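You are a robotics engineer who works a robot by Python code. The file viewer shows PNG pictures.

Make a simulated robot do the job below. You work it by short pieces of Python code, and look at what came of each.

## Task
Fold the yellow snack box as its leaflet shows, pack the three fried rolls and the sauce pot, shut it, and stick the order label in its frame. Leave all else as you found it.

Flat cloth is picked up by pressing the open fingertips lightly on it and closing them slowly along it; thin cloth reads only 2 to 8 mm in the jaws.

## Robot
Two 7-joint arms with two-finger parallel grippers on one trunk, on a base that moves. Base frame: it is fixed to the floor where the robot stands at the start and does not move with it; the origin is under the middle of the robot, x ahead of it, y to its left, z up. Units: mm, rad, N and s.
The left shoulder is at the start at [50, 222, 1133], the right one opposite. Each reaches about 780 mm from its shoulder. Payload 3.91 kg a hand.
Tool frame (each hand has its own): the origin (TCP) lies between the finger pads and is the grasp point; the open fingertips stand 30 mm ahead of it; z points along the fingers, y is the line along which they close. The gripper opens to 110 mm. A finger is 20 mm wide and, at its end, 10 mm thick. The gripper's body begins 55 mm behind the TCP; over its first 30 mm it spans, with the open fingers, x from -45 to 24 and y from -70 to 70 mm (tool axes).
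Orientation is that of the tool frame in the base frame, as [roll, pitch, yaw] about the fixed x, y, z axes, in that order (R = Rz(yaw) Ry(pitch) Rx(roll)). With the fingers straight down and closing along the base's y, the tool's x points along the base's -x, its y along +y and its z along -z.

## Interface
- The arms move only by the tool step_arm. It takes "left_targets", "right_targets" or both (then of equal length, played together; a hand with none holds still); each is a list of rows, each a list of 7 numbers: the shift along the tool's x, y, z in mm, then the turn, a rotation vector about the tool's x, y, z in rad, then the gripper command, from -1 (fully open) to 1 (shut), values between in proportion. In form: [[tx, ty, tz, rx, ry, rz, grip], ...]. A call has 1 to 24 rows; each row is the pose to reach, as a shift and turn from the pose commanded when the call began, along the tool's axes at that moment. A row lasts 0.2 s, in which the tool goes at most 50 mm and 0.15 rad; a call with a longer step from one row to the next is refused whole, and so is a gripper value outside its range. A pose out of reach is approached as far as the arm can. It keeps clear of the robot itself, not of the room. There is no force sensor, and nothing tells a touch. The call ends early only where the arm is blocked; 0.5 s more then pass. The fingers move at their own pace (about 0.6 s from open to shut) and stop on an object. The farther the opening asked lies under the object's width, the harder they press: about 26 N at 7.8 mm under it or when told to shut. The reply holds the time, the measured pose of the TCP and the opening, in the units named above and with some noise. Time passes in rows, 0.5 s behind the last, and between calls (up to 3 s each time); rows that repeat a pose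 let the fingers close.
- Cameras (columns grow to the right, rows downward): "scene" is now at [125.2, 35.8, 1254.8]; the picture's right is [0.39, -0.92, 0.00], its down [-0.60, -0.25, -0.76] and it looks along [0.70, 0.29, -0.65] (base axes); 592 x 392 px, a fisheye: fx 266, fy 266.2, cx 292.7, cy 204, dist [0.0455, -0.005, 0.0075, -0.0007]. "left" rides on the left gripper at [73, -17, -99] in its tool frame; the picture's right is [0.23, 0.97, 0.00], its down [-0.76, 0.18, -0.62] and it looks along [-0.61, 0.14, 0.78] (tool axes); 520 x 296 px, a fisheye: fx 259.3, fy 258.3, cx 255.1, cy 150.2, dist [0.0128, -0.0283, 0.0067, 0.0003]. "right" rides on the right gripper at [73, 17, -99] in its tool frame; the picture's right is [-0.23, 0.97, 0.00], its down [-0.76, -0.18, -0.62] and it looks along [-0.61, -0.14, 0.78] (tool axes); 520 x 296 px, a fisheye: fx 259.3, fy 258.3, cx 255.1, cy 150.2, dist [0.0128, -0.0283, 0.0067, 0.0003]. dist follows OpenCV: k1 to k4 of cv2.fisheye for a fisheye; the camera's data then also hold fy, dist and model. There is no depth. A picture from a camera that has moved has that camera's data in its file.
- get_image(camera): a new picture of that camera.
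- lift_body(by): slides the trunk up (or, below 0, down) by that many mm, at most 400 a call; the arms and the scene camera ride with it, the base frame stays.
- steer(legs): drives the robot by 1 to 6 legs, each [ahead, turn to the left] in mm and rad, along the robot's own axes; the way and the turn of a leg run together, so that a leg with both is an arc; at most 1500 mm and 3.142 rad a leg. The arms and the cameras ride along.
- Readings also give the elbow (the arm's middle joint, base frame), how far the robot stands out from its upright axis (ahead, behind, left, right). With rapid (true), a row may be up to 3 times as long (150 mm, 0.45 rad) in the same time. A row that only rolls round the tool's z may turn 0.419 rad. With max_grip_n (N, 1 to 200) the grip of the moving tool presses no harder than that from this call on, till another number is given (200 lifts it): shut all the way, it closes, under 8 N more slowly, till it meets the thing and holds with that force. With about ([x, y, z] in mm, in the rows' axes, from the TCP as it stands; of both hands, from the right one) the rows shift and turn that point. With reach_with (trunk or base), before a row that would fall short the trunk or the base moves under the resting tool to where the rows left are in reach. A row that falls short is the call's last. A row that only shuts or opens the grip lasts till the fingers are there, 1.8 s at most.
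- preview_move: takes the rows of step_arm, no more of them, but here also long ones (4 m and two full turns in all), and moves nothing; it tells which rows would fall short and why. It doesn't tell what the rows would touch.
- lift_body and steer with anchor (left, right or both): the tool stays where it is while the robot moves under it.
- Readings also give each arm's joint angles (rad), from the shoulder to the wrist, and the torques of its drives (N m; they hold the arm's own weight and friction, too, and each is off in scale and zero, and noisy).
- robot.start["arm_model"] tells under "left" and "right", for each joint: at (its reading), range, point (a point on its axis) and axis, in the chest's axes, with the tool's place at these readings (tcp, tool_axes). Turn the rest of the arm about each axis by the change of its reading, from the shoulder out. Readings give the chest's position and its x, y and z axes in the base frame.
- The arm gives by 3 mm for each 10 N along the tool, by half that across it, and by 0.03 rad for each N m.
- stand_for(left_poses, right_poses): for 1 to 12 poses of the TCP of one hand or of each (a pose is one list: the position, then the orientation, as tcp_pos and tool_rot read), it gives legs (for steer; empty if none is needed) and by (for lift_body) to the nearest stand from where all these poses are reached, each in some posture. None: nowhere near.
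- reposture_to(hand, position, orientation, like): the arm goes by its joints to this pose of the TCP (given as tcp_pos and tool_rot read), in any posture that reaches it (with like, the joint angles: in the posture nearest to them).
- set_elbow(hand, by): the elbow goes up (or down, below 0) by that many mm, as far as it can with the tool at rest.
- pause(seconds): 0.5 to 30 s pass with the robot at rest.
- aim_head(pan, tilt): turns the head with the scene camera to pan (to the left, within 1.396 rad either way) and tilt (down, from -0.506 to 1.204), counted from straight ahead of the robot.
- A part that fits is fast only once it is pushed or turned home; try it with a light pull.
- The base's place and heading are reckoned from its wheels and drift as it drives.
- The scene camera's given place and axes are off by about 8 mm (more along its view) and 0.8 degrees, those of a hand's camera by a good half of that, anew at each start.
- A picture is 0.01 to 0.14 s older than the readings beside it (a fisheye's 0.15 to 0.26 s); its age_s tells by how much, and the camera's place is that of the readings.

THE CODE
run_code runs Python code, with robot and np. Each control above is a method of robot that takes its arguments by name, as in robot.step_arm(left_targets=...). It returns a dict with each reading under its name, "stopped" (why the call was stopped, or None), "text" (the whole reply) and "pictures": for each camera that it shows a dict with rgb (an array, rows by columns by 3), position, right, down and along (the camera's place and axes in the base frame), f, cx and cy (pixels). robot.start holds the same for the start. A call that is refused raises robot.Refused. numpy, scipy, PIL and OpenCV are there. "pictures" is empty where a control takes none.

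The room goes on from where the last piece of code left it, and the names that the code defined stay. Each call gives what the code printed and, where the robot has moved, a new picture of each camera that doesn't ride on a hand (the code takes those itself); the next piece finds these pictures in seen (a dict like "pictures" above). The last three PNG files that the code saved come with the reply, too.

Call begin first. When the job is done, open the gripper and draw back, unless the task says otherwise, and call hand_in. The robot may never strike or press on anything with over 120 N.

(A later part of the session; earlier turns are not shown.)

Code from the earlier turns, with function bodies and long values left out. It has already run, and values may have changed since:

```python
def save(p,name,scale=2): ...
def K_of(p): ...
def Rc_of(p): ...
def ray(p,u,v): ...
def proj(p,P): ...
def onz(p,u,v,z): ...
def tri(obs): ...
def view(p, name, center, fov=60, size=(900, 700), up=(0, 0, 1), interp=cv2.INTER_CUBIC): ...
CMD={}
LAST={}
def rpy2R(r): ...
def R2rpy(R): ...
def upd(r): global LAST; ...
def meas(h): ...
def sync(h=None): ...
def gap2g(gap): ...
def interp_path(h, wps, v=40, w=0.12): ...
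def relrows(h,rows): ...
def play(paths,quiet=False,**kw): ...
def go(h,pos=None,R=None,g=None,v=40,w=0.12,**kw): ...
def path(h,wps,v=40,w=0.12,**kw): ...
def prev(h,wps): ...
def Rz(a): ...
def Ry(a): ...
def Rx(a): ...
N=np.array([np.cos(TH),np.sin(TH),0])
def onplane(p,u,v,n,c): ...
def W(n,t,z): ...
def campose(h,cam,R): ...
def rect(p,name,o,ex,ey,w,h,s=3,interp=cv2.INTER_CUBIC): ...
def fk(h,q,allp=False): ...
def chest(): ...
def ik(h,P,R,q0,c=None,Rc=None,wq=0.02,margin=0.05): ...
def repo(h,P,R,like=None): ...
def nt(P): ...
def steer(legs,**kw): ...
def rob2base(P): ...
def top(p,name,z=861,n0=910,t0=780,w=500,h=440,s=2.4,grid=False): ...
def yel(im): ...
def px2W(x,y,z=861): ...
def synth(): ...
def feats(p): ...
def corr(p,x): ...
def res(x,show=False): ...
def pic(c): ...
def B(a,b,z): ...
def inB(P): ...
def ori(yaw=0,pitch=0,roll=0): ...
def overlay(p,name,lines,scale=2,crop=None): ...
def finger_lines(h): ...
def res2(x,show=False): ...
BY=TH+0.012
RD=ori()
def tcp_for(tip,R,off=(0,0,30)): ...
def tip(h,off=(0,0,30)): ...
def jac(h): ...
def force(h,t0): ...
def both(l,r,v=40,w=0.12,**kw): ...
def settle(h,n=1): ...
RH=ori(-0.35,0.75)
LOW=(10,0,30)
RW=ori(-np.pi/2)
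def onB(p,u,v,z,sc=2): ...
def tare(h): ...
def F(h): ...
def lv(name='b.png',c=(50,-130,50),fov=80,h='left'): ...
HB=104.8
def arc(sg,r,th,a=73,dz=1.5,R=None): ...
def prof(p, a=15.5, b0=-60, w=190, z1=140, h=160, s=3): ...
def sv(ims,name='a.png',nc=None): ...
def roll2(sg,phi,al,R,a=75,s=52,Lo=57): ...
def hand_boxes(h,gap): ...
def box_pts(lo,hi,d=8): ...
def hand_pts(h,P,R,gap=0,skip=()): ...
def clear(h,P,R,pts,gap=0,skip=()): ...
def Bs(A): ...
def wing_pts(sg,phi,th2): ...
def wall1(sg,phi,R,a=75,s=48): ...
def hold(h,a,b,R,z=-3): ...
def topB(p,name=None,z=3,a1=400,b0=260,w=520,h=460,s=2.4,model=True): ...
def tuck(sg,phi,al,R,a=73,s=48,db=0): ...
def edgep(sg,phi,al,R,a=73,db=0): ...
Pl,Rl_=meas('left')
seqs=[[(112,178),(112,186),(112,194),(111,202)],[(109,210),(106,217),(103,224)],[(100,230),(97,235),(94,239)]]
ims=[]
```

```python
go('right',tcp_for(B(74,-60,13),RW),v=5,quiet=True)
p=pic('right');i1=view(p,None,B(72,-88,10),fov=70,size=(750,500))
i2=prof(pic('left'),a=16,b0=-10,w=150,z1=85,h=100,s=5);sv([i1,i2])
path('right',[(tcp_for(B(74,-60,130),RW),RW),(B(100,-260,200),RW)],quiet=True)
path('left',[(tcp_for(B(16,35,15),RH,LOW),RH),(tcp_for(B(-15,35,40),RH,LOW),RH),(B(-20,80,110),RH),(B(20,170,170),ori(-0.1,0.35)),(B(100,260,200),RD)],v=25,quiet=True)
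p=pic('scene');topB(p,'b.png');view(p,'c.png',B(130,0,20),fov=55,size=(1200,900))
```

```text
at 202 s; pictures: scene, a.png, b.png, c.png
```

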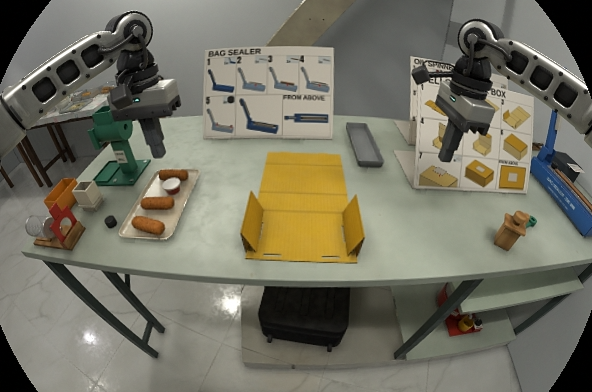

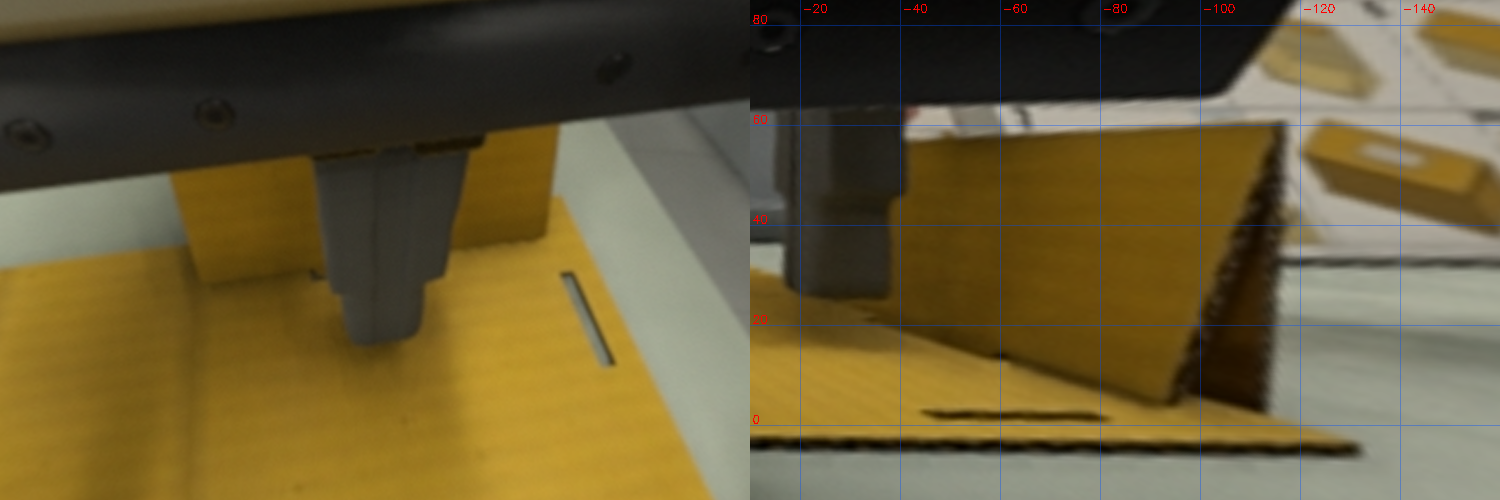

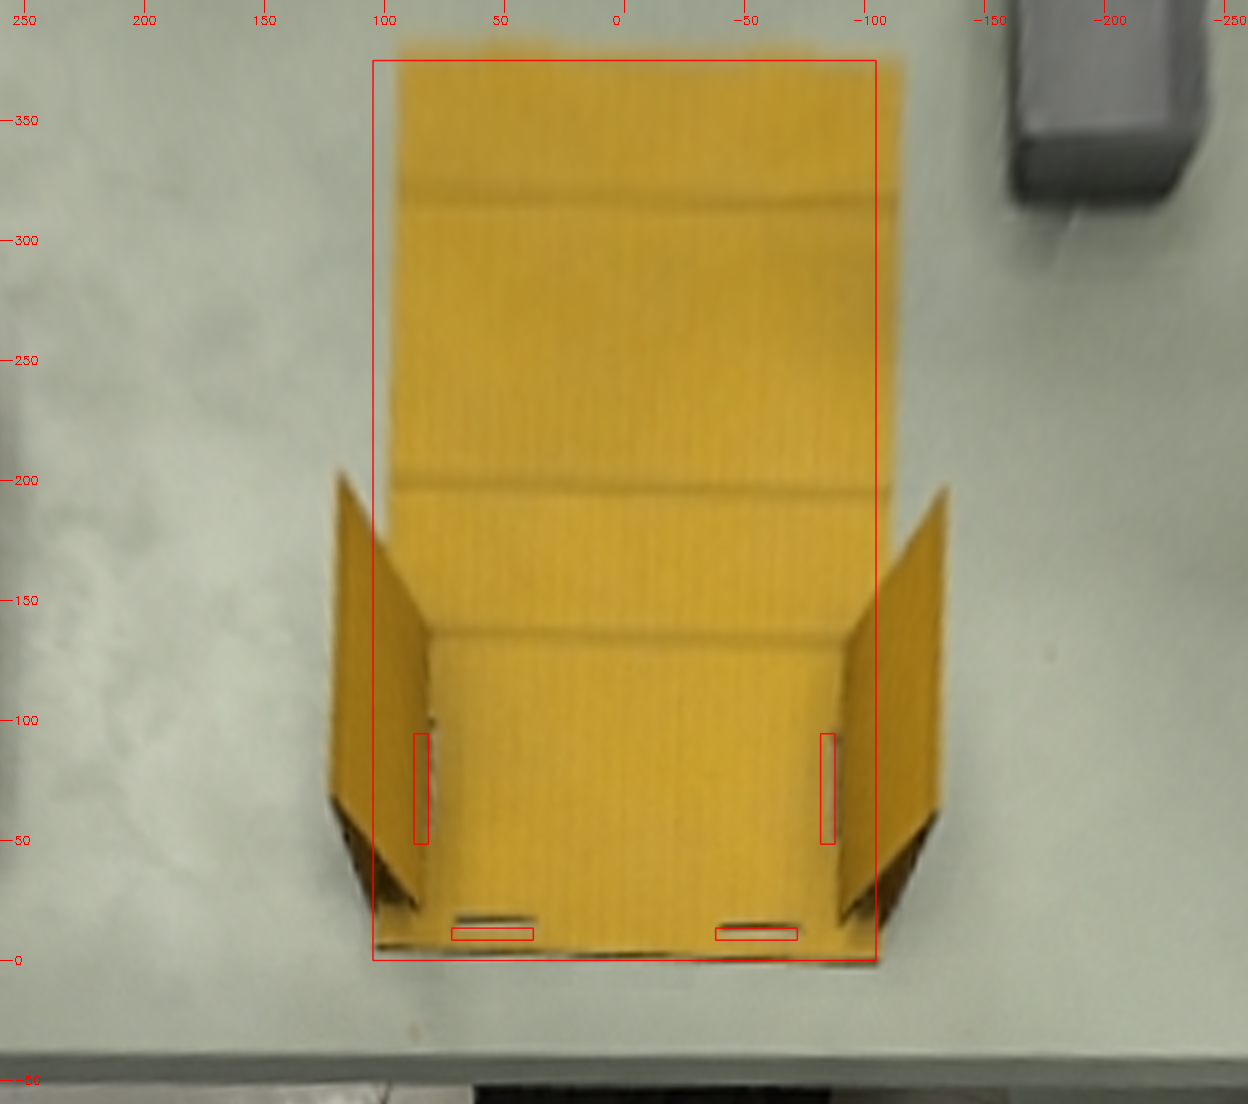

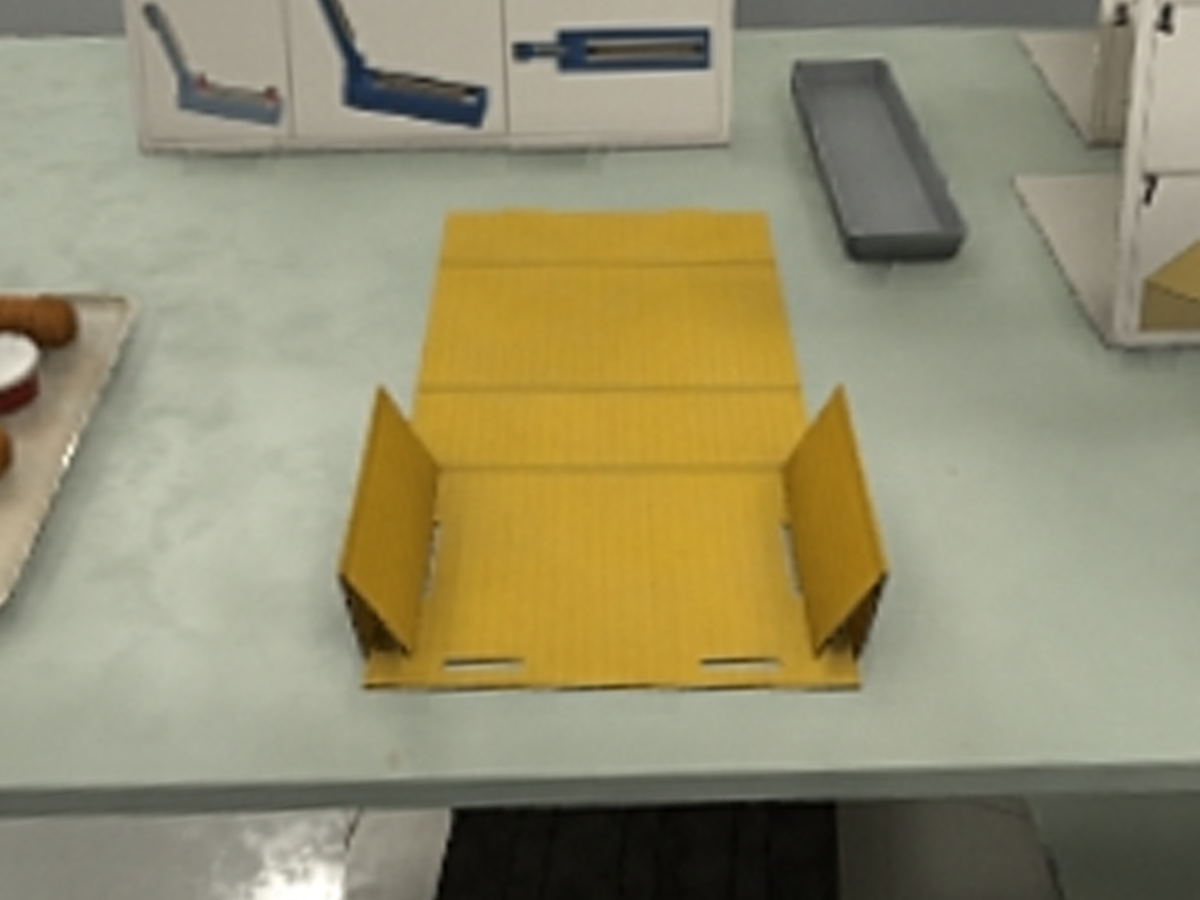

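```python
Rg=ori(-0.028)
path('right',[(B(72,-108,150),Rg,gap2g(50)),(B(72,-108,110),Rg)],quiet=True);settle('right');print(tip('right'),LAST['right_finger_gap'])
p=pic('right');topB(p,'a.png',z=3,a1=200,b0=130,w=300,h=230,s=4)
topB(p,'b.png',z=61,a1=150,b0=-30,w=150,h=160,s=4,model=False)
```

```text
[  71.75 -108.57   79.9 ] 49.9
at 207 s; pictures: scene, a.png, b.png
```

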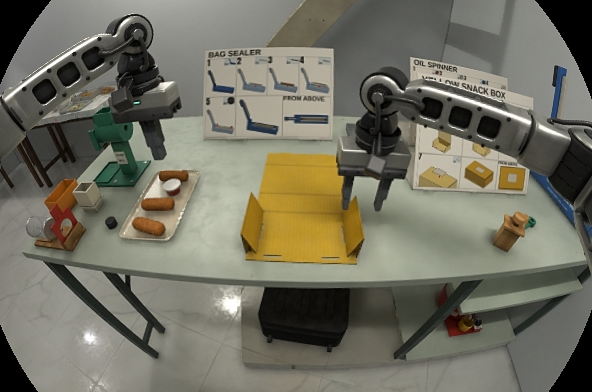

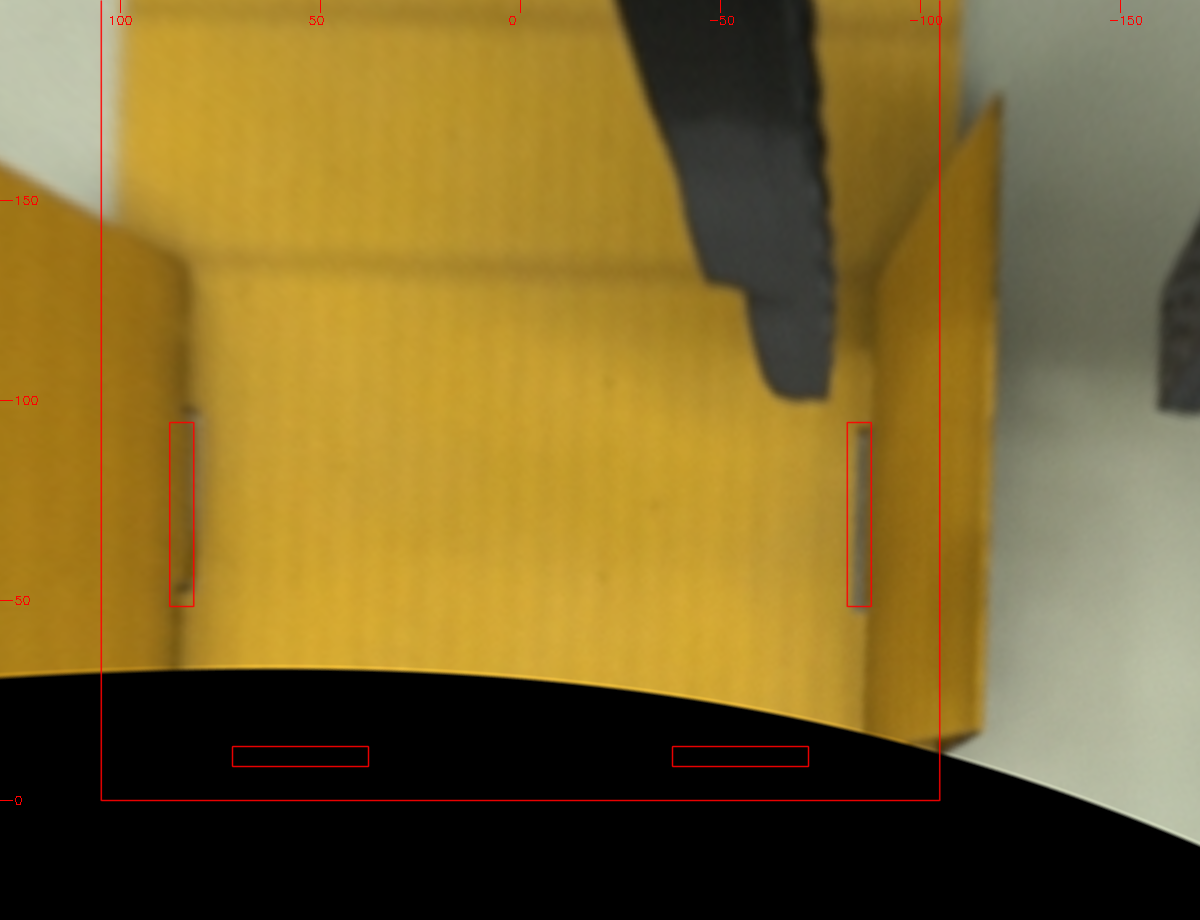

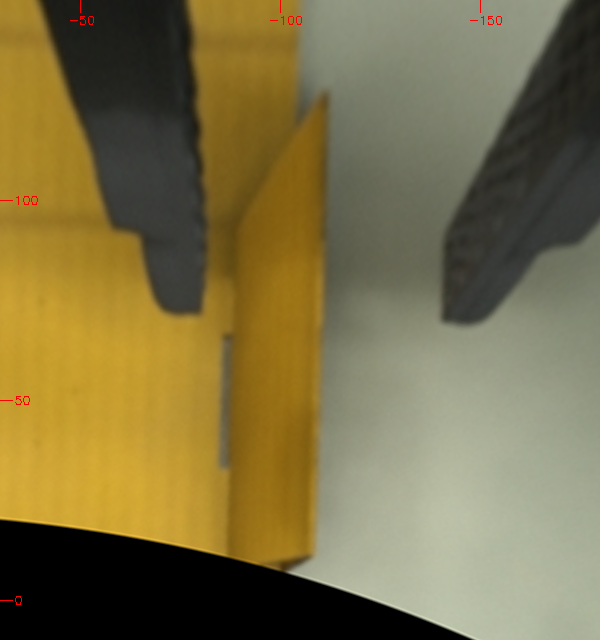

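```python
go('left',B(100,340,230),RD,quiet=True)
Rg=ori(-0.032)
go('right',B(70,-103.5,66),Rg,v=15,quiet=True);tare('right')
go('right',g=gap2g(26),quiet=True,max_grip_n=8);go('right',g=1,quiet=True,max_grip_n=8);print(LAST['right_finger_gap'],F('right'),tip('right'))
def carry(ca,cb,yaw,z=66.5):
    o=Rz(yaw)@np.array([7.2,-101.3,0]);return (B(ca+o[0],cb+o[1],z),ori(yaw))
print(inB(carry(66,-2,-0.032)[0]))
wps=[carry(66-36*f,-2+52*f,-0.032) for f in (0.5,1)]+[carry(30+9*f,50,-0.032+(-np.pi/2+0.032)*f) for f in np.linspace(0,1,9)[1:]]
prev('right',wps)
path('right',wps[:2],v=8);print(LAST['right_finger_gap'],F('right'))
topB(pic('scene'),'a.png',model=False)
```

```text
11.9 [ 0.4  0.4 -0.3] [  70.13 -102.79   35.5 ]
[  69.96 -103.48   66.5 ]
every row is in reach
right at [414.4 621.3 925.5] err [ 0.34 -0.17 -0.5 ] rerr(mrad) [4.21 2.09 2.59] gap 11.6 t 214.0
11.6 [ 1.   0.7 -1. ]
at 214 s; pictures: scene, a.png
```

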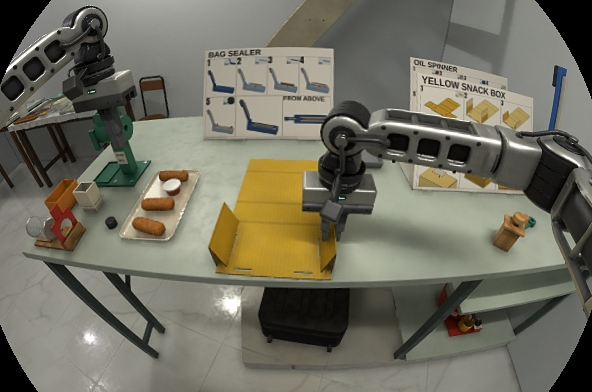

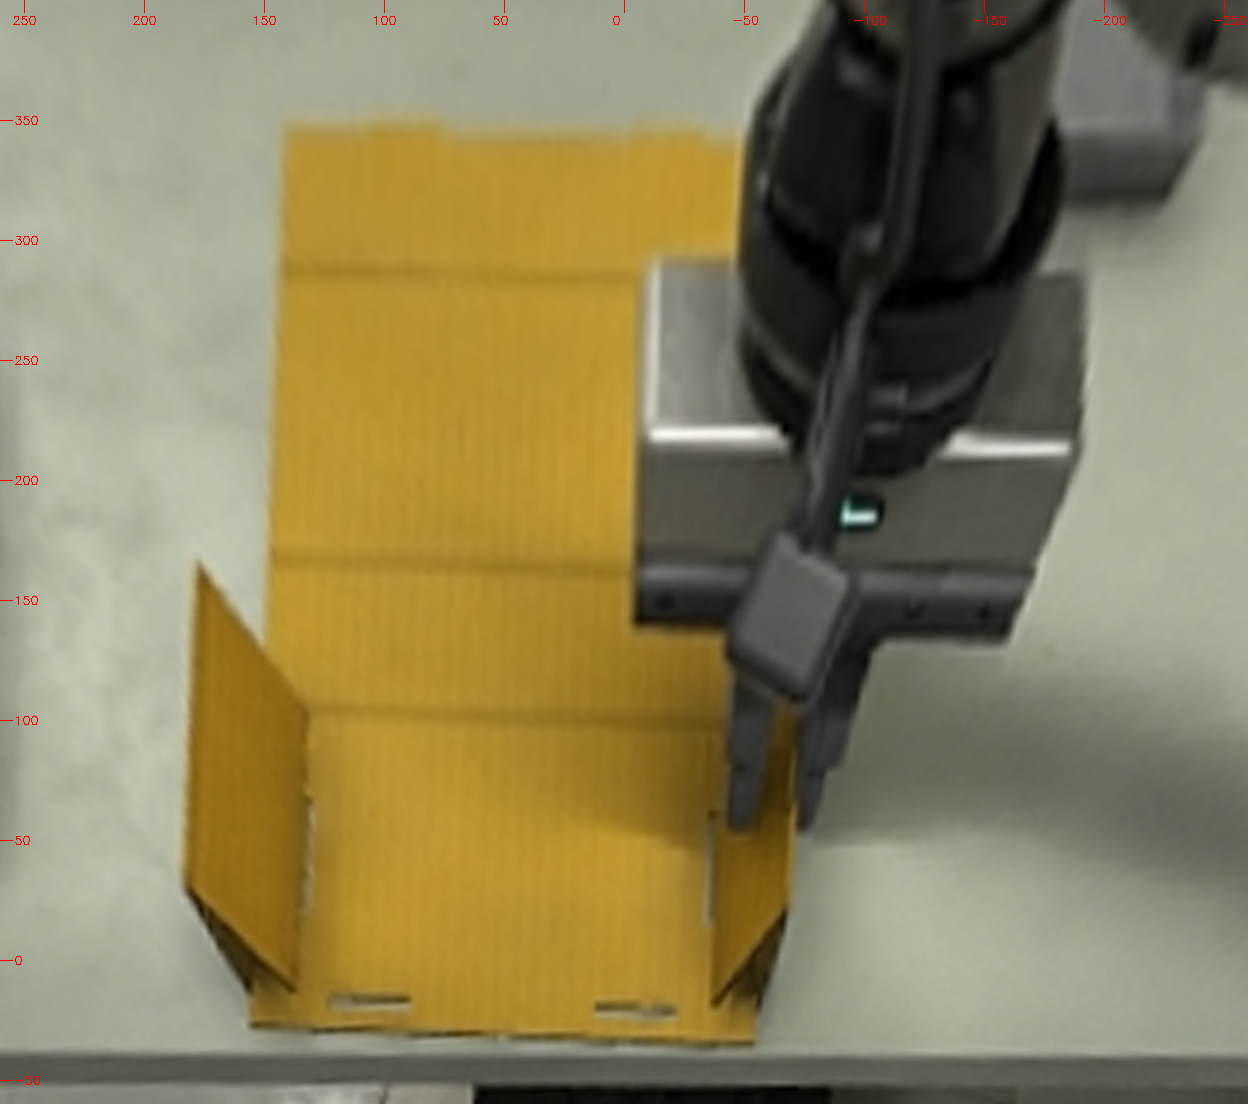

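```python
wps=[carry(25,55,-0.032)]+[carry(25,55,y) for y in np.linspace(-0.032,-0.9,7)[1:]]+[carry(25+14*f,55-5*f,-0.9+(0.9-np.pi/2)*f) for f in np.linspace(0,1,6)[1:]]
path('right',wps,v=10,w=0.06);print(LAST['right_finger_gap'],F('right'))
go('right',g=gap2g(45),quiet=True);P,R=CMD['right'];go('right',P+[0,0,110],quiet=True)
go('right',B(0,-330,200),ori(-0.7),quiet=True)
p=pic('scene');topB(p,'a.png',model=False,a1=250,b0=200,w=520,h=350)
```

```text
right at [296.7 684.8 925. ] err [ 1.01 -1.03 -1.  ] rerr(mrad) [ 1.27 -4.41  4.2 ] gap 10.3 t 221.5
10.3 [0.4 0.6 0. ]
at 226 s; pictures: scene, a.png
```

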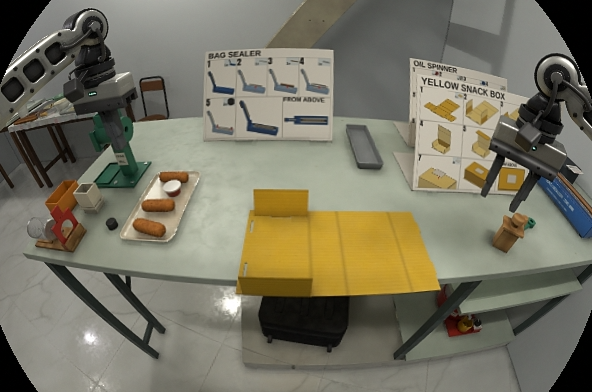

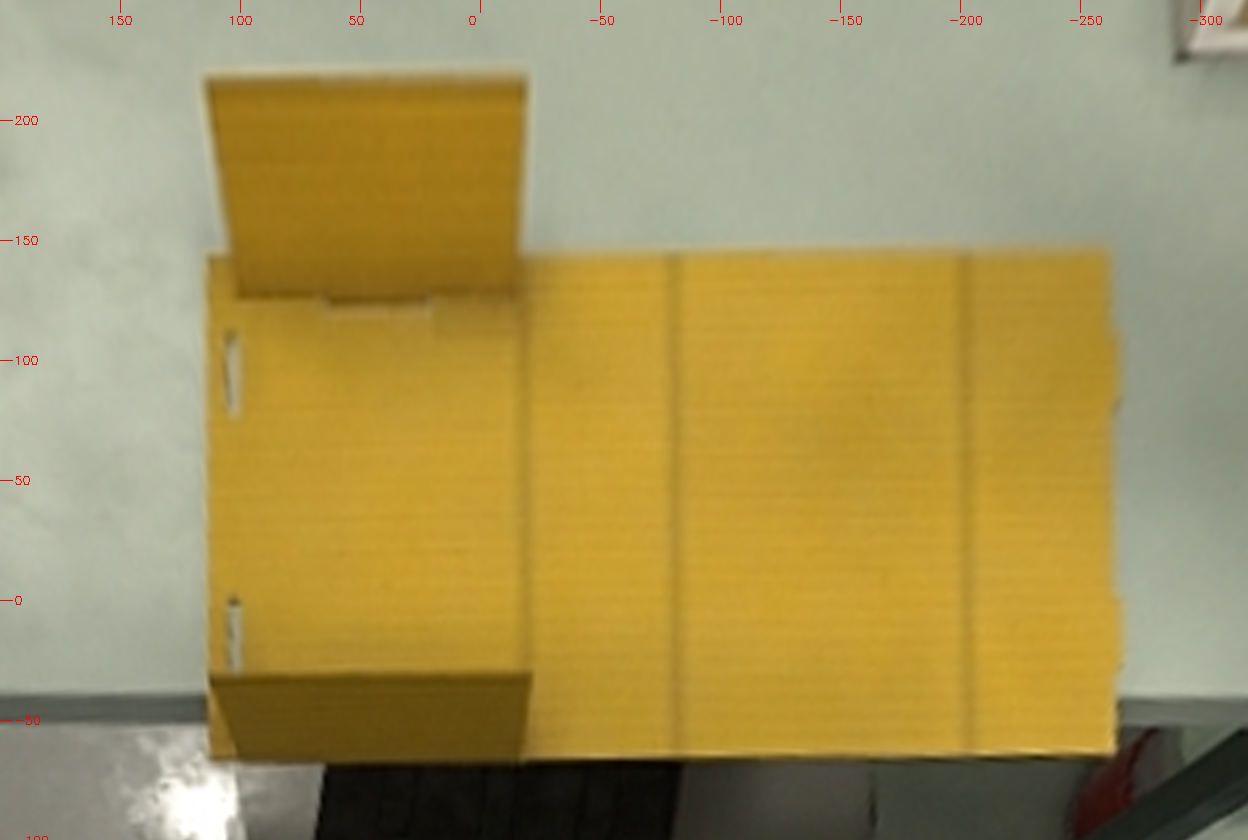

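```python
SA=p
def Rh(al,s=1,yaw=0.007):
    A=np.radians(al);x=s*np.array([0,-np.cos(A),np.sin(A)]);z=np.array([1.,0,0])
    return Rz(BY+yaw)@np.stack([x,np.cross(z,x),z],1)
H3=np.array([-19.,3.])
def chainpt(t3,t4=0,t5=0,panel=4,s=20,off=1.5):
    A=np.radians([t3,t3+t4,t3+t4+t5]);L=[63,121,61];P=H3.copy()
    for i in range(panel-3): P=P+L[i]*np.array([-np.cos(A[i]),np.sin(A[i])])
    a=A[panel-3];return P+s*np.array([-np.cos(a),np.sin(a)])+off*np.array([-np.sin(a),-np.cos(a)]),np.degrees(a)
c,Rc=chest();print(inB(c))
for back in (100,):
  for s_ in (1,-1):
    for seed in ([1.2,0.9,-1.0,2.0,-2.0,1.0,-1.5],[0.3,0.4,-0.3,1.8,0,0,0],[1.2,0.9,-1.0,2.0,1.1,-1.0,1.5]):
        q=seed;print('back',back,'s',s_)
        for args in [(0,0,0,4,25),(45,0,0,4,25),(90,0,0,4,25),(52,0,0,5,35),(52,0,65,5,35),(52,0,128,5,35)]:
            pt,al=chainpt(*args);q,e1,e2,el=ik('right',B(-75,*pt),Rh(al,s_),q,c=c-N*back,Rc=Rc)
            print('  ',q,round(e1,1),round(e2,2),inB(el).round(0))
```

```text
[-407.93    5.26  295.1 ]
back 100 s 1
   [ 1.55 -0.02 -2.52  1.95 -2.81  1.96 -2.07] 31.1 0.3 [-160. -197.  274.]
   [ 1.73 -0.05 -2.52  2.1  -2.81  1.96 -2.84] 19.8 0.17 [-162. -188.  327.]
   [ 2.06 -0.35 -2.52  2.24 -2.47  1.82 -2.95] 44.5 0.43 [-206. -101.  409.]
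   [ 2.09  0.2  -2.52  2.44 -2.81  1.93 -2.95] 25.4 0.17 [-193. -261.  426.]
   [ 2.25 -0.35 -2.52  2.46 -2.22  1.96 -2.95] 59.5 0.69 [-234. -101.  456.]
   [ 2.13 -0.35 -2.52  2.46 -1.97  1.96 -2.95] 104.7 1.68 [-215. -101.  426.]
back 100 s 1
   [-0.16  0.3  -0.64  1.93 -1.38 -0.69 -0.07] 0.0 0.0 [-488. -292.    8.]
   [-0.    0.35 -0.81  2.09 -1.13 -0.92 -1.11] 0.0 0.0 [-444. -303.   10.]
   [ 0.17  0.22 -1.    2.04 -1.1  -1.12 -1.97] 0.0 0.0 [-396. -265.    8.]
   [ 0.04  0.47 -0.53  2.46 -0.61 -1.02 -1.63] 0.0 0.0 [-429. -342.   26.]
   [ 0.33  0.56 -0.87  2.42 -0.69 -1.28 -2.58] 0.0 0.0 [-361. -360.   52.]
   [ 1.26  0.64 -1.91  2.33 -0.51 -1.78 -2.95] 0.0 0.0 [-220. -377.  213.]
back 100 s 1
   [ 1.22  0.41 -2.36  1.93 -0.56 -1.85  0.68] 0.0 0.0 [-200. -320.  187.]
   [ 1.45  0.3  -2.4   2.09 -0.33 -1.96 -0.09] 0.0 0.0 [-172. -289.  245.]
   [ 1.35  0.22 -2.16  2.04 -0.33 -1.96 -1.1 ] 0.1 0.0 [-172. -262.  221.]
   [ 1.48  0.86 -2.06  2.46 -0.46 -1.67 -0.61] 0.0 0.0 [-251. -429.  267.]
   [ 1.78  0.53 -2.31  2.42 -0.2  -1.88 -1.47] 0.0 0.0 [-195. -352.  336.]
   [ 1.79  0.31 -2.43  2.33 -0.09 -1.96 -2.37] 0.1 0.0 [-173. -293.  343.]
back 100 s -1
   [-0.41 -0.3  -0.15  1.93 -2.74 -0.03 -2.31] 0.0 0.0 [-552. -124.   28.]
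   [-0.4  -0.29 -0.2   2.08 -2.81  0.1  -2.95] 11.3 0.13 [-551. -127.   26.]
   [-0.06  0.29 -0.37  2.17 -2.81  0.48 -2.95] 49.6 0.59 [-456. -295.    8.]
   [-0.24 -0.26  0.    2.45 -2.81  0.65 -2.95] 13.8 0.14 [-506. -138.   11.]
   [ 0.32  0.71 -0.36  2.46 -2.81  1.1  -2.95] 42.4 0.43 [-367. -405.   83.]
   [ 1.99  0.03 -2.52  2.32 -2.81  1.94 -2.04] 11.3 0.09 [-179. -211.  402.]
back 100 s -1
   [-0.41 -0.3  -0.16  1.93  0.63  0.04  0.61] 0.0 0.0 [-552. -126.   27.]
   [-0.41 -0.35 -0.28  2.09 -0.7  -0.18  1.05] 0.1 0.0 [-551. -108.   33.]
   [-0.35 -0.35 -0.5   2.04 -1.25 -0.37  0.73] 0.0 0.0 [-535. -104.   29.]
   [-0.17 -0.02 -0.26  2.46 -0.38 -0.74  0.88] 0.0 0.0 [-489. -204.   -1.]
   [ 0.02  0.22 -0.56  2.42 -0.68 -0.99  0.18] 0.0 0.0 [-436. -270.    3.]
   [ 0.17  0.42 -0.82  2.33 -0.84 -1.14 -0.57] 0.0 0.0 [-396. -323.   23.]
back 100 s -1
   [-0.32  0.02 -0.38  1.94 -1.49 -0.36  2.95] 0.8 0.01 [-534. -214.    7.]
   [-0.17  0.15 -0.61  2.09 -1.17 -0.68  1.89] 0.0 0.0 [-492. -250.    1.]
   [-0.02  0.08 -0.82  2.04 -1.18 -0.9   1.05] 0.0 0.0 [-448. -224.   -3.]
   [-0.06  0.29 -0.41  2.46 -0.55 -0.9   1.29] 0.0 0.0 [-456. -293.    7.]
   [ 0.2   0.45 -0.74  2.42 -0.7  -1.17  0.43] 0.0 0.0 [-389. -332.   29.]
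   [ 0.38  0.56 -1.03  2.33 -0.8  -1.31 -0.4 ] 0.0 0.0 [-350. -358.   56.]
at 226 s; pictures: none, as the robot has not moved
```

```python
steer([[-120,0]]);upd(robot.lift_body(by=50));sync();print(LAST['chest position'],LAST['trunk travel left (down, up)'])
upd(robot.aim_head(pan=0.0,tilt=0.7))
SB=pic('scene')
def register(p0,p1,region=(300,350,700,340),z=0):
    a1,b0,w,h=region;g=[]
    for p in (p0,p1):
        im=rect(p,None,B(a1,b0,z),Rz(BY)@np.array([0,-1.,0]),Rz(BY)@np.array([-1.,0,0]),w,h,1);g.append(im)
    return g
topB(SB,'a.png',model=False,a1=250,b0=200,w=520,h=350)
```

```text
None robot n,t [ -1.42 537.33] hd-TH 0.014 time 227.5
[-142.8, 521.0, 1205.3] [-447.0, 35.0]
at 230 s; pictures: scene, a.png
```

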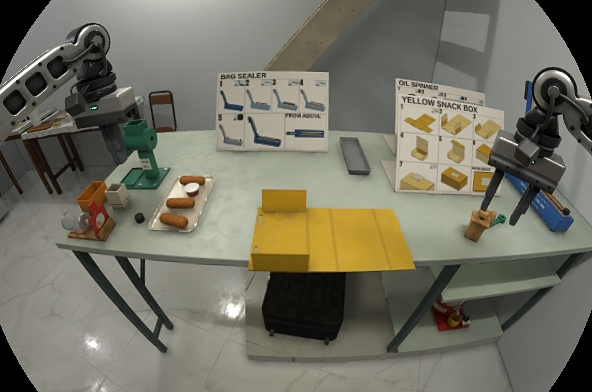

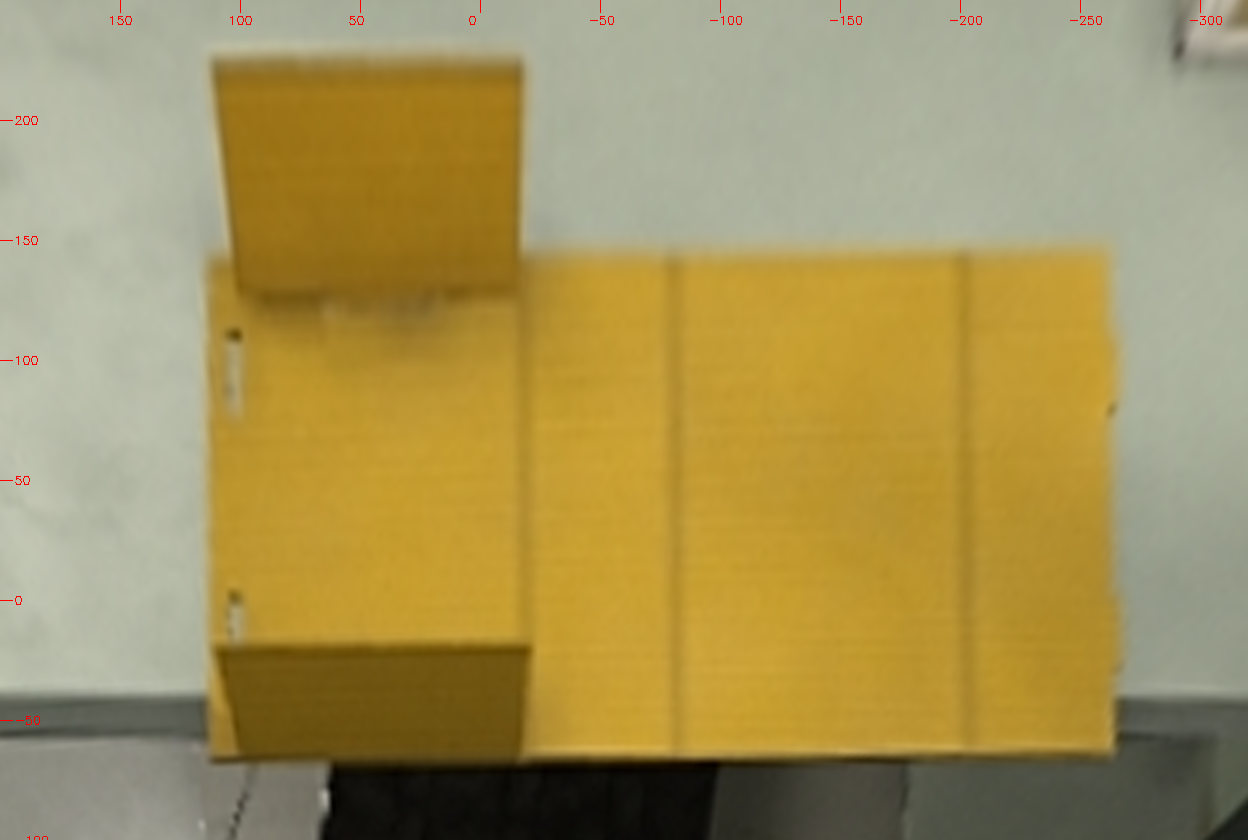

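```python
def chain_pts(t3,t4=0,t5=0,a0=-66,a1=143):
    pr=[chainpt(t3,t4,t5,pn,s)[0] for pn,L in ((3,63),(4,121),(5,64)) for s in np.linspace(0,L,10)]
    return Bs([(a,b,z) for b,z in pr for a in np.linspace(a0,a1,22)])
def walls_pts(a0=-66,a1=143): return Bs([(a,b,z) for a in (a0-3,a1+3) for b in np.linspace(-17,100,14) for z in np.linspace(0,61,8)])
RH2=ori(-0.75,0.42)
Ph=tcp_for(B(30,55,3),RH2,LOW)
print(clear('left',Ph,RH2,chain_pts(92)),clear('left',Ph,RH2,chain_pts(52,0,130)),clear('left',Ph,RH2,walls_pts()))
pt,al=chainpt(90,0,0,4,25);print(clear('left',Ph,RH2,hand_pts('right',B(-75,*pt),Rh(al),20)))
prev('left',[(Ph+[0,0,120],RH2),(Ph,RH2)])
q=[-0.16,0.3,-0.64,1.93,-1.38,-0.69,-0.07]
for args in [(0,0,0,4,25),(90,0,0,4,25)]:
    pt,al=chainpt(*args);q,e1,e2,el=ik('right',B(-75,*pt),Rh(al),q);print(q,e1,inB(el))
q,e1,e2,el=ik('right',B(-130,-200,170),Rh(0),[-0.16,0.3,-0.64,1.93,-1.38,-0.69,-0.07]);print(q,e1,inB(el),inB(meas('right')[0]))
repo('right',B(-130,-200,170),Rh(0),q)
```

```text
('body', 10.6) ('f-', 56.2) ('cam', 20.0)
('body', 21.7)
every row is in reach
[-0.07  0.29 -0.69  1.69 -1.54 -0.71  0.19] 0.012535252241802894 [-482.93 -289.6    56.28]
[ 0.15  0.2  -0.96  1.84 -1.21 -1.01 -1.79] 0.03762503978007941 [-422.6  -261.13   55.96]
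[-0.24  0.72 -0.47  2.45 -0.87 -0.87 -0.31] 0.022092331263791384 [-514.54 -408.5   119.21] [-121.78 -330.29  249.4 ]
None [ 297.6  432.8 1029.2] [-0.124, 0.867, -0.623, 2.447, -0.89, -0.991, -0.175] [19.6, 105.6, 1002.7] 234.1
at 234 s; pictures: scene
```

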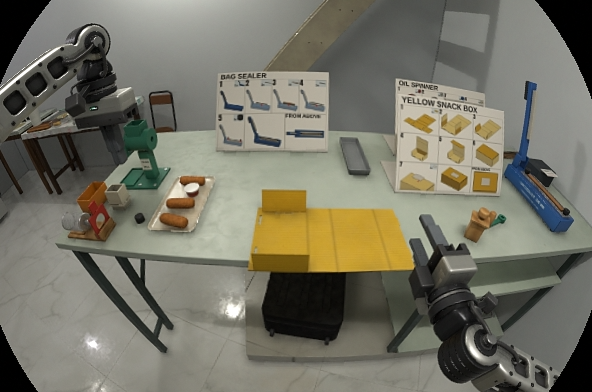

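```python
for y,pi,b in [(-0.75,0.42,70),(-1.0,0.42,65),(-1.1,0.5,60),(-1.3,0.5,60)]:
    R=ori(y,pi);Ph=tcp_for(B(35,b,3),R,LOW)
    print(y,pi,b,clear('left',Ph,R,chain_pts(92)),clear('left',Ph,R,walls_pts()),clear('left',Ph,R,hand_pts('right',B(-75,*chainpt(90,0,0,4,25)[0]),Rh(90),20)),ik('left',Ph,R,LAST['left_joint angles'])[:2])
RH2=ori(-1.0,0.45);Ph=tcp_for(B(35,65,3),RH2,LOW)
prev('left',[(Ph+[0,0,120],RH2),(Ph,RH2)])
pt,al=chainpt(0,0,0,4,25)
prev('right',[(B(-115,pt[0],100),Rh(0)),(B(-115,*pt),Rh(0))])
```

```text
-0.75 0.42 70 ('body', 25.8) ('cam', 24.0) ('body', 36.1) (array([ 1.29,  0.43, -1.6 ,  1.32, -1.86,  0.96, -2.95]), np.float64(0.020279732897735624))
-1.0 0.42 65 ('body', 31.2) ('body', 24.1) ('body', 32.7) (array([ 1.65,  0.34, -2.19,  1.4 , -1.57,  0.56, -2.95]), np.float64(11.572563007151002))
-1.1 0.5 60 ('body', 38.6) ('body', 20.3) ('body', 30.6) (array([ 1.71,  0.32, -2.34,  1.45, -1.57,  0.35, -2.95]), np.float64(14.47970531095315))
-1.3 0.5 60 ('body', 51.2) ('body', 24.5) ('body', 37.5) (array([ 1.79,  0.25, -2.52,  1.5 , -1.63,  0.16, -2.95]), np.float64(22.802015332712156))
left hand would fall short: row 1, 2 (row 1: joint 7 at its end (1 is at the shoulder); short by 89.0 mm and 0.332 rad; another posture of the arm reaches the last pose; with reach_with the robot looks for a place from which the rows are in reach)
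every row is in reach
at 234 s; pictures: scene
```

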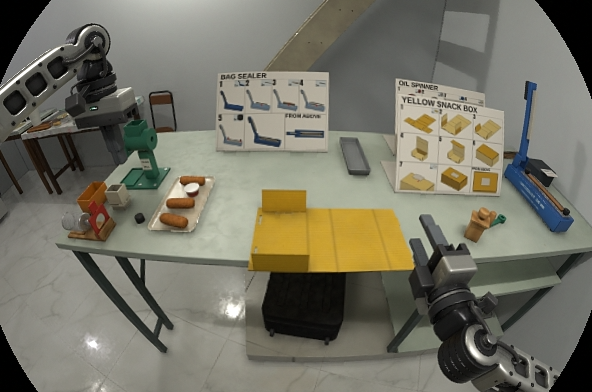

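```python
RH3=ori(np.pi/2,-0.55);LOW2=(-10,0,30)
Ph=tcp_for(B(35,55,3),RH3,LOW2)
print(clear('left',Ph,RH3,chain_pts(92)),clear('left',Ph,RH3,chain_pts(52,0,130)),clear('left',Ph,RH3,walls_pts()),clear('left',Ph,RH3,hand_pts('right',B(-75,*chainpt(90,0,0,4,25)[0]),Rh(90),20)))
r=prev('left',[(B(20,200,200),RH3),(Ph+[0,0,100],RH3),(Ph,RH3)])
assert 'every row' in r['text']
def hold(h,a,b,R,z=-3,off=LOW):
    path(h,[(tcp_for(B(a,b,15),R,off),R),(tcp_for(B(a,b,8),R,off),R)],quiet=True);settle(h);tare(h)
    go(h,tcp_for(B(a,b,z),R,off),v=4,quiet=True);print('hold',tip(h,off),F(h))
path('left',[(B(20,200,200),RH3),(Ph+[0,0,100],RH3)],quiet=True)
hold('left',35,55,RH3,-3,LOW2)
path('right',[(B(-115,pt[0],100),Rh(0),gap2g(30)),(B(-115,*pt),Rh(0))],quiet=True);settle('right');print(tip('right'),LAST['right_joint angles'],LAST['right_elbow'])
p=pic('right');view(p,'a.png',B(-67,-107,0),fov=70,size=(1000,600))
sv([prof(p,a=-67,b0=-40,w=200,z1=50,h=100,s=5)],'b.png')
```

```text
('cam', 29.6) ('f+', 59.2) ('body', 36.1) ('body', 71.5)
every row is in reach
hold [36.28 54.48  2.43] [-2.1  1.6  9.3]
[ -85.5  -105.78    0.59] [-0.038, 0.436, -0.911, 1.766, -1.466, -0.934, 0.218] [-2.1, 218.8, 927.5]
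at 244 s; pictures: scene, a.png, b.png
```

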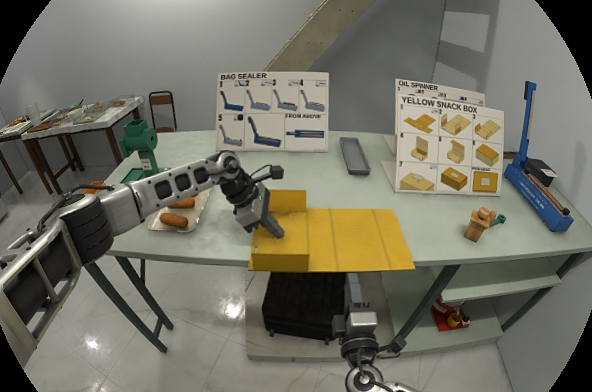

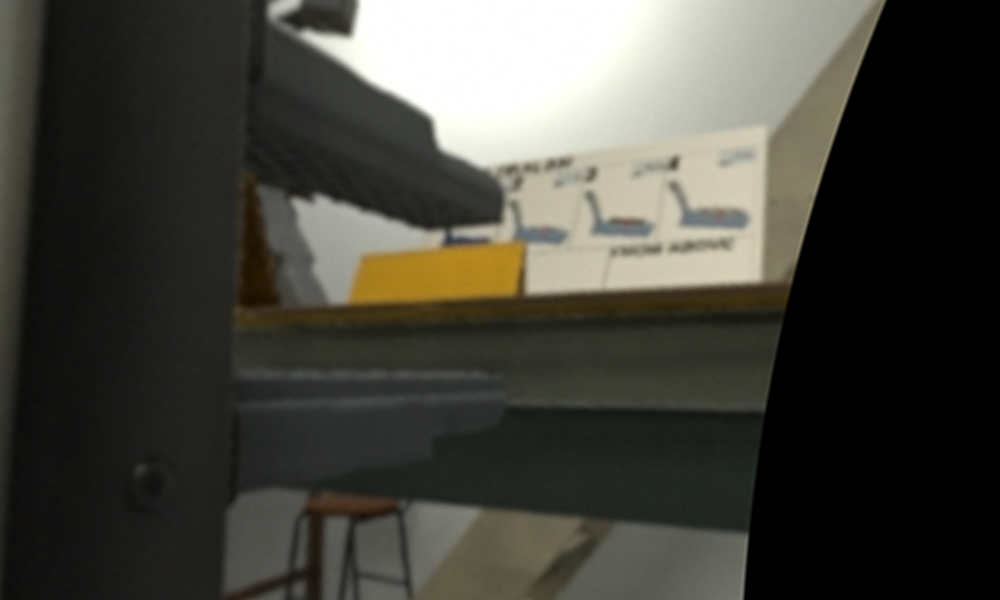

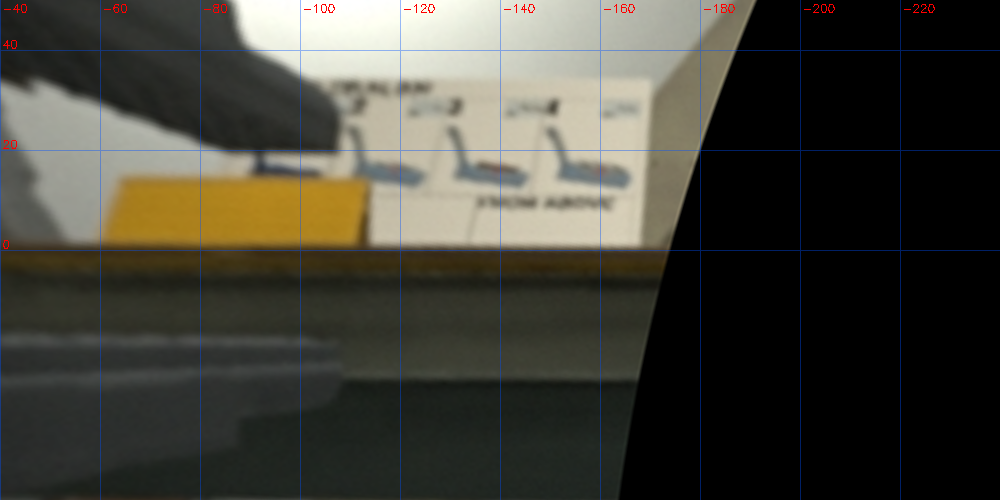

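```python
def grip_pose(t3,t4=0,t5=0,panel=4,s=25,sgn=1,a=-75):
    pt,al=chainpt(t3,t4,t5,panel,s);return (B(a,*pt),Rh(al,sgn))
go('right',*grip_pose(0),v=10,quiet=True);tare('right')
go('right',g=gap2g(8),quiet=True,max_grip_n=10);go('right',g=gap2g(0.5),quiet=True,max_grip_n=10);print(LAST['right_finger_gap'],F('right'),tip('right'))
def sc(name='a.png',c=(0,-60,70),fov=45,size=(1000,750)):
    p=pic('scene');return view(p,name,B(*c),fov=fov,size=size)
ims=[]
for seq in [(4,8,12,16,20),(25,30,35,40,45)]:
    path('right',[grip_pose(t) for t in seq],quiet=True);print(seq[-1],tip('right'),F('right'),F('left'),LAST['right_finger_gap'])
    ims.append(sc(None,size=(700,520)))
    if np.linalg.norm(F('right'))>12: break
sv(ims)
```

```text
2.3 [ 1.2 -0.5  4.8] [ -45.17 -106.57    2.5 ]
20 [ -46.68 -103.25   28.51] [-0.3 -2.2 -3.3] [-1.8  2.5 10.3] 2.3
45 [-47.86 -83.22  61.74] [-1.4 -3.8 -3.3] [-1.   2.9 10.7] 2.3
at 250 s; pictures: scene, a.png
```

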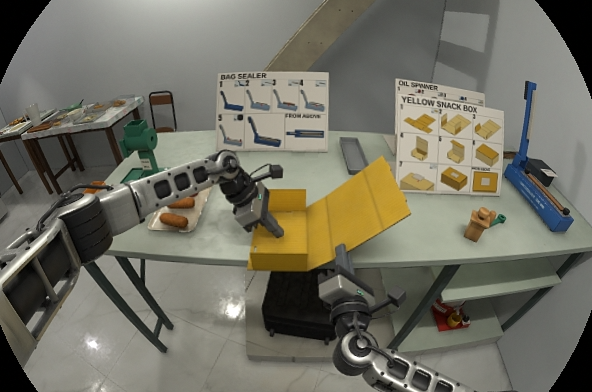

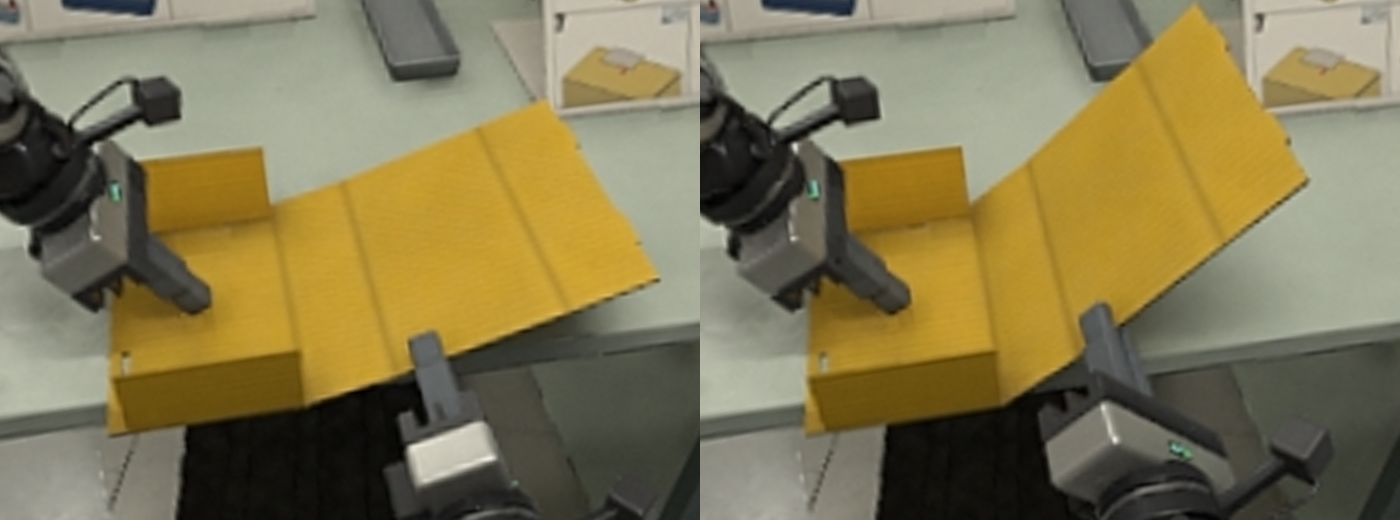

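```python
ims=[]
for seq in [(51,57,63,69,75),(80,85,89),(92,),(95,)]:
    path('right',[grip_pose(t) for t in seq],quiet=True);print(seq[-1],tip('right'),F('right'),F('left'),LAST['right_finger_gap'],LAST['right_joint torques'][-1])
    ims.append(prof(pic('scene'),a=-67,b0=130,w=250,z1=260,h=280,s=2))
    if np.linalg.norm(F('right'))>12: break
sv(ims)
```

```text
75 [-47.   -44.48  85.01] [-3.5 -4.8 -2.8] [0.5 3.3 8.7] 2.3 -0.03
89 [-47.   -23.27  88.75] [-5.5 -4.7  0.2] [1.3 3.2 8.3] 2.3 -0.02
92 [-46.5  -18.86  89.09] [-3.  -4.3 -0.9] [0.7 3.1 8.8] 2.3 -0.1
95 [-46.76 -14.89  88.42] [-2.9 -4.1  0. ] [0.7 3.1 8.7] 2.3 -0.06
at 254 s; pictures: scene, a.png
```

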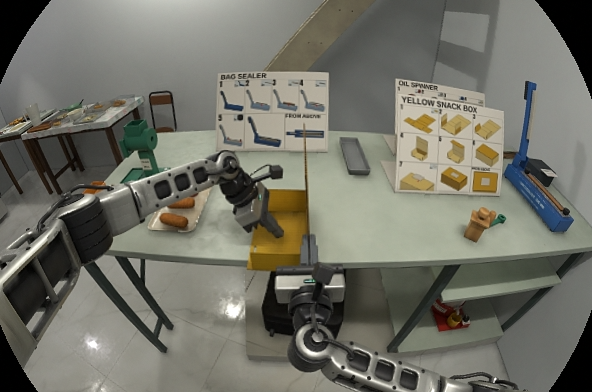

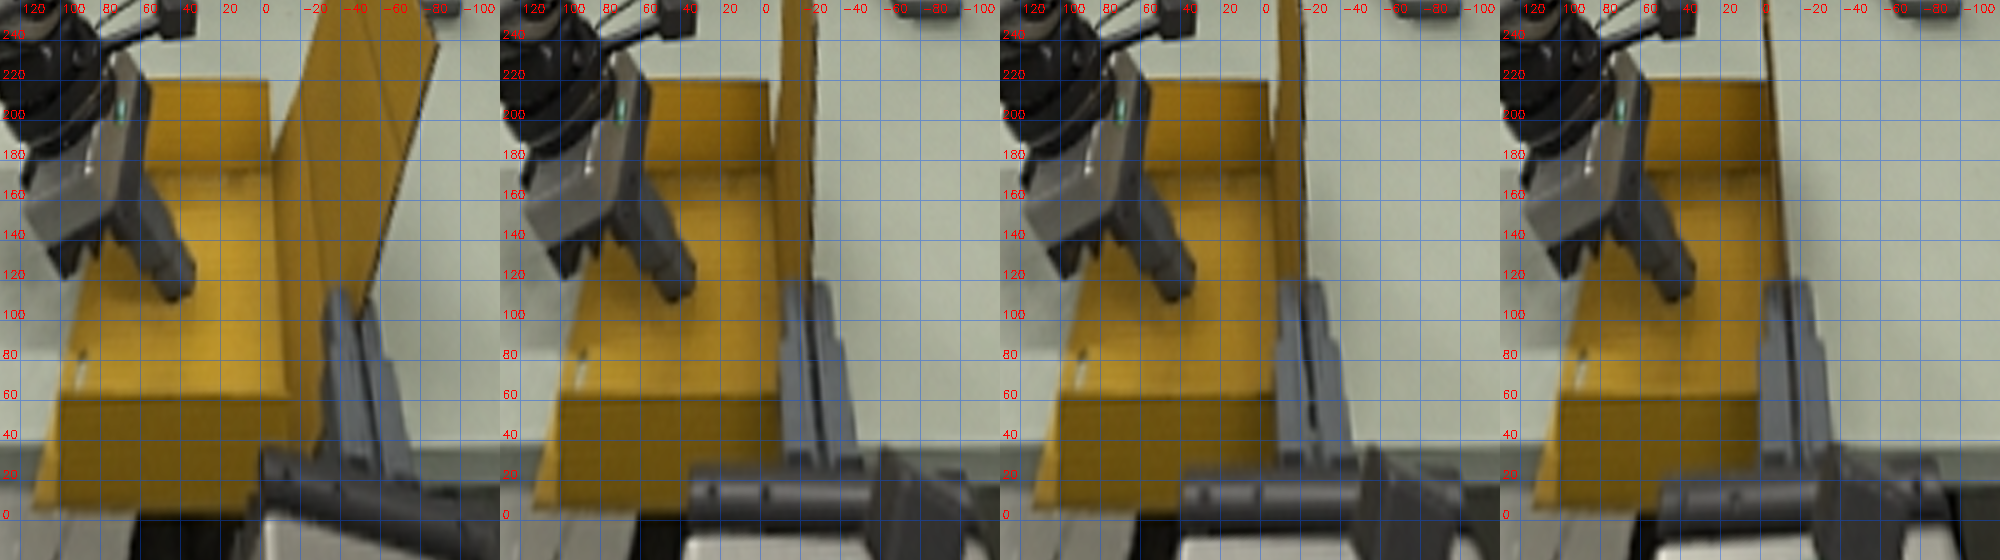

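```python
upd(robot.pause(seconds=1))
path('right',[grip_pose(t) for t in (88,81,74,68,62,57)],quiet=True)
go('right',g=gap2g(30),quiet=True);go('right',grip_pose(57,a=-120)[0],v=15,quiet=True)
sv([prof(pic('scene'),a=-67,b0=60,w=300,z1=260,h=280,s=3),prof(pic('right'),a=-67,b0=60,w=300,z1=260,h=280,s=3)])
```

```text
at 259 s; pictures: scene, a.png
```

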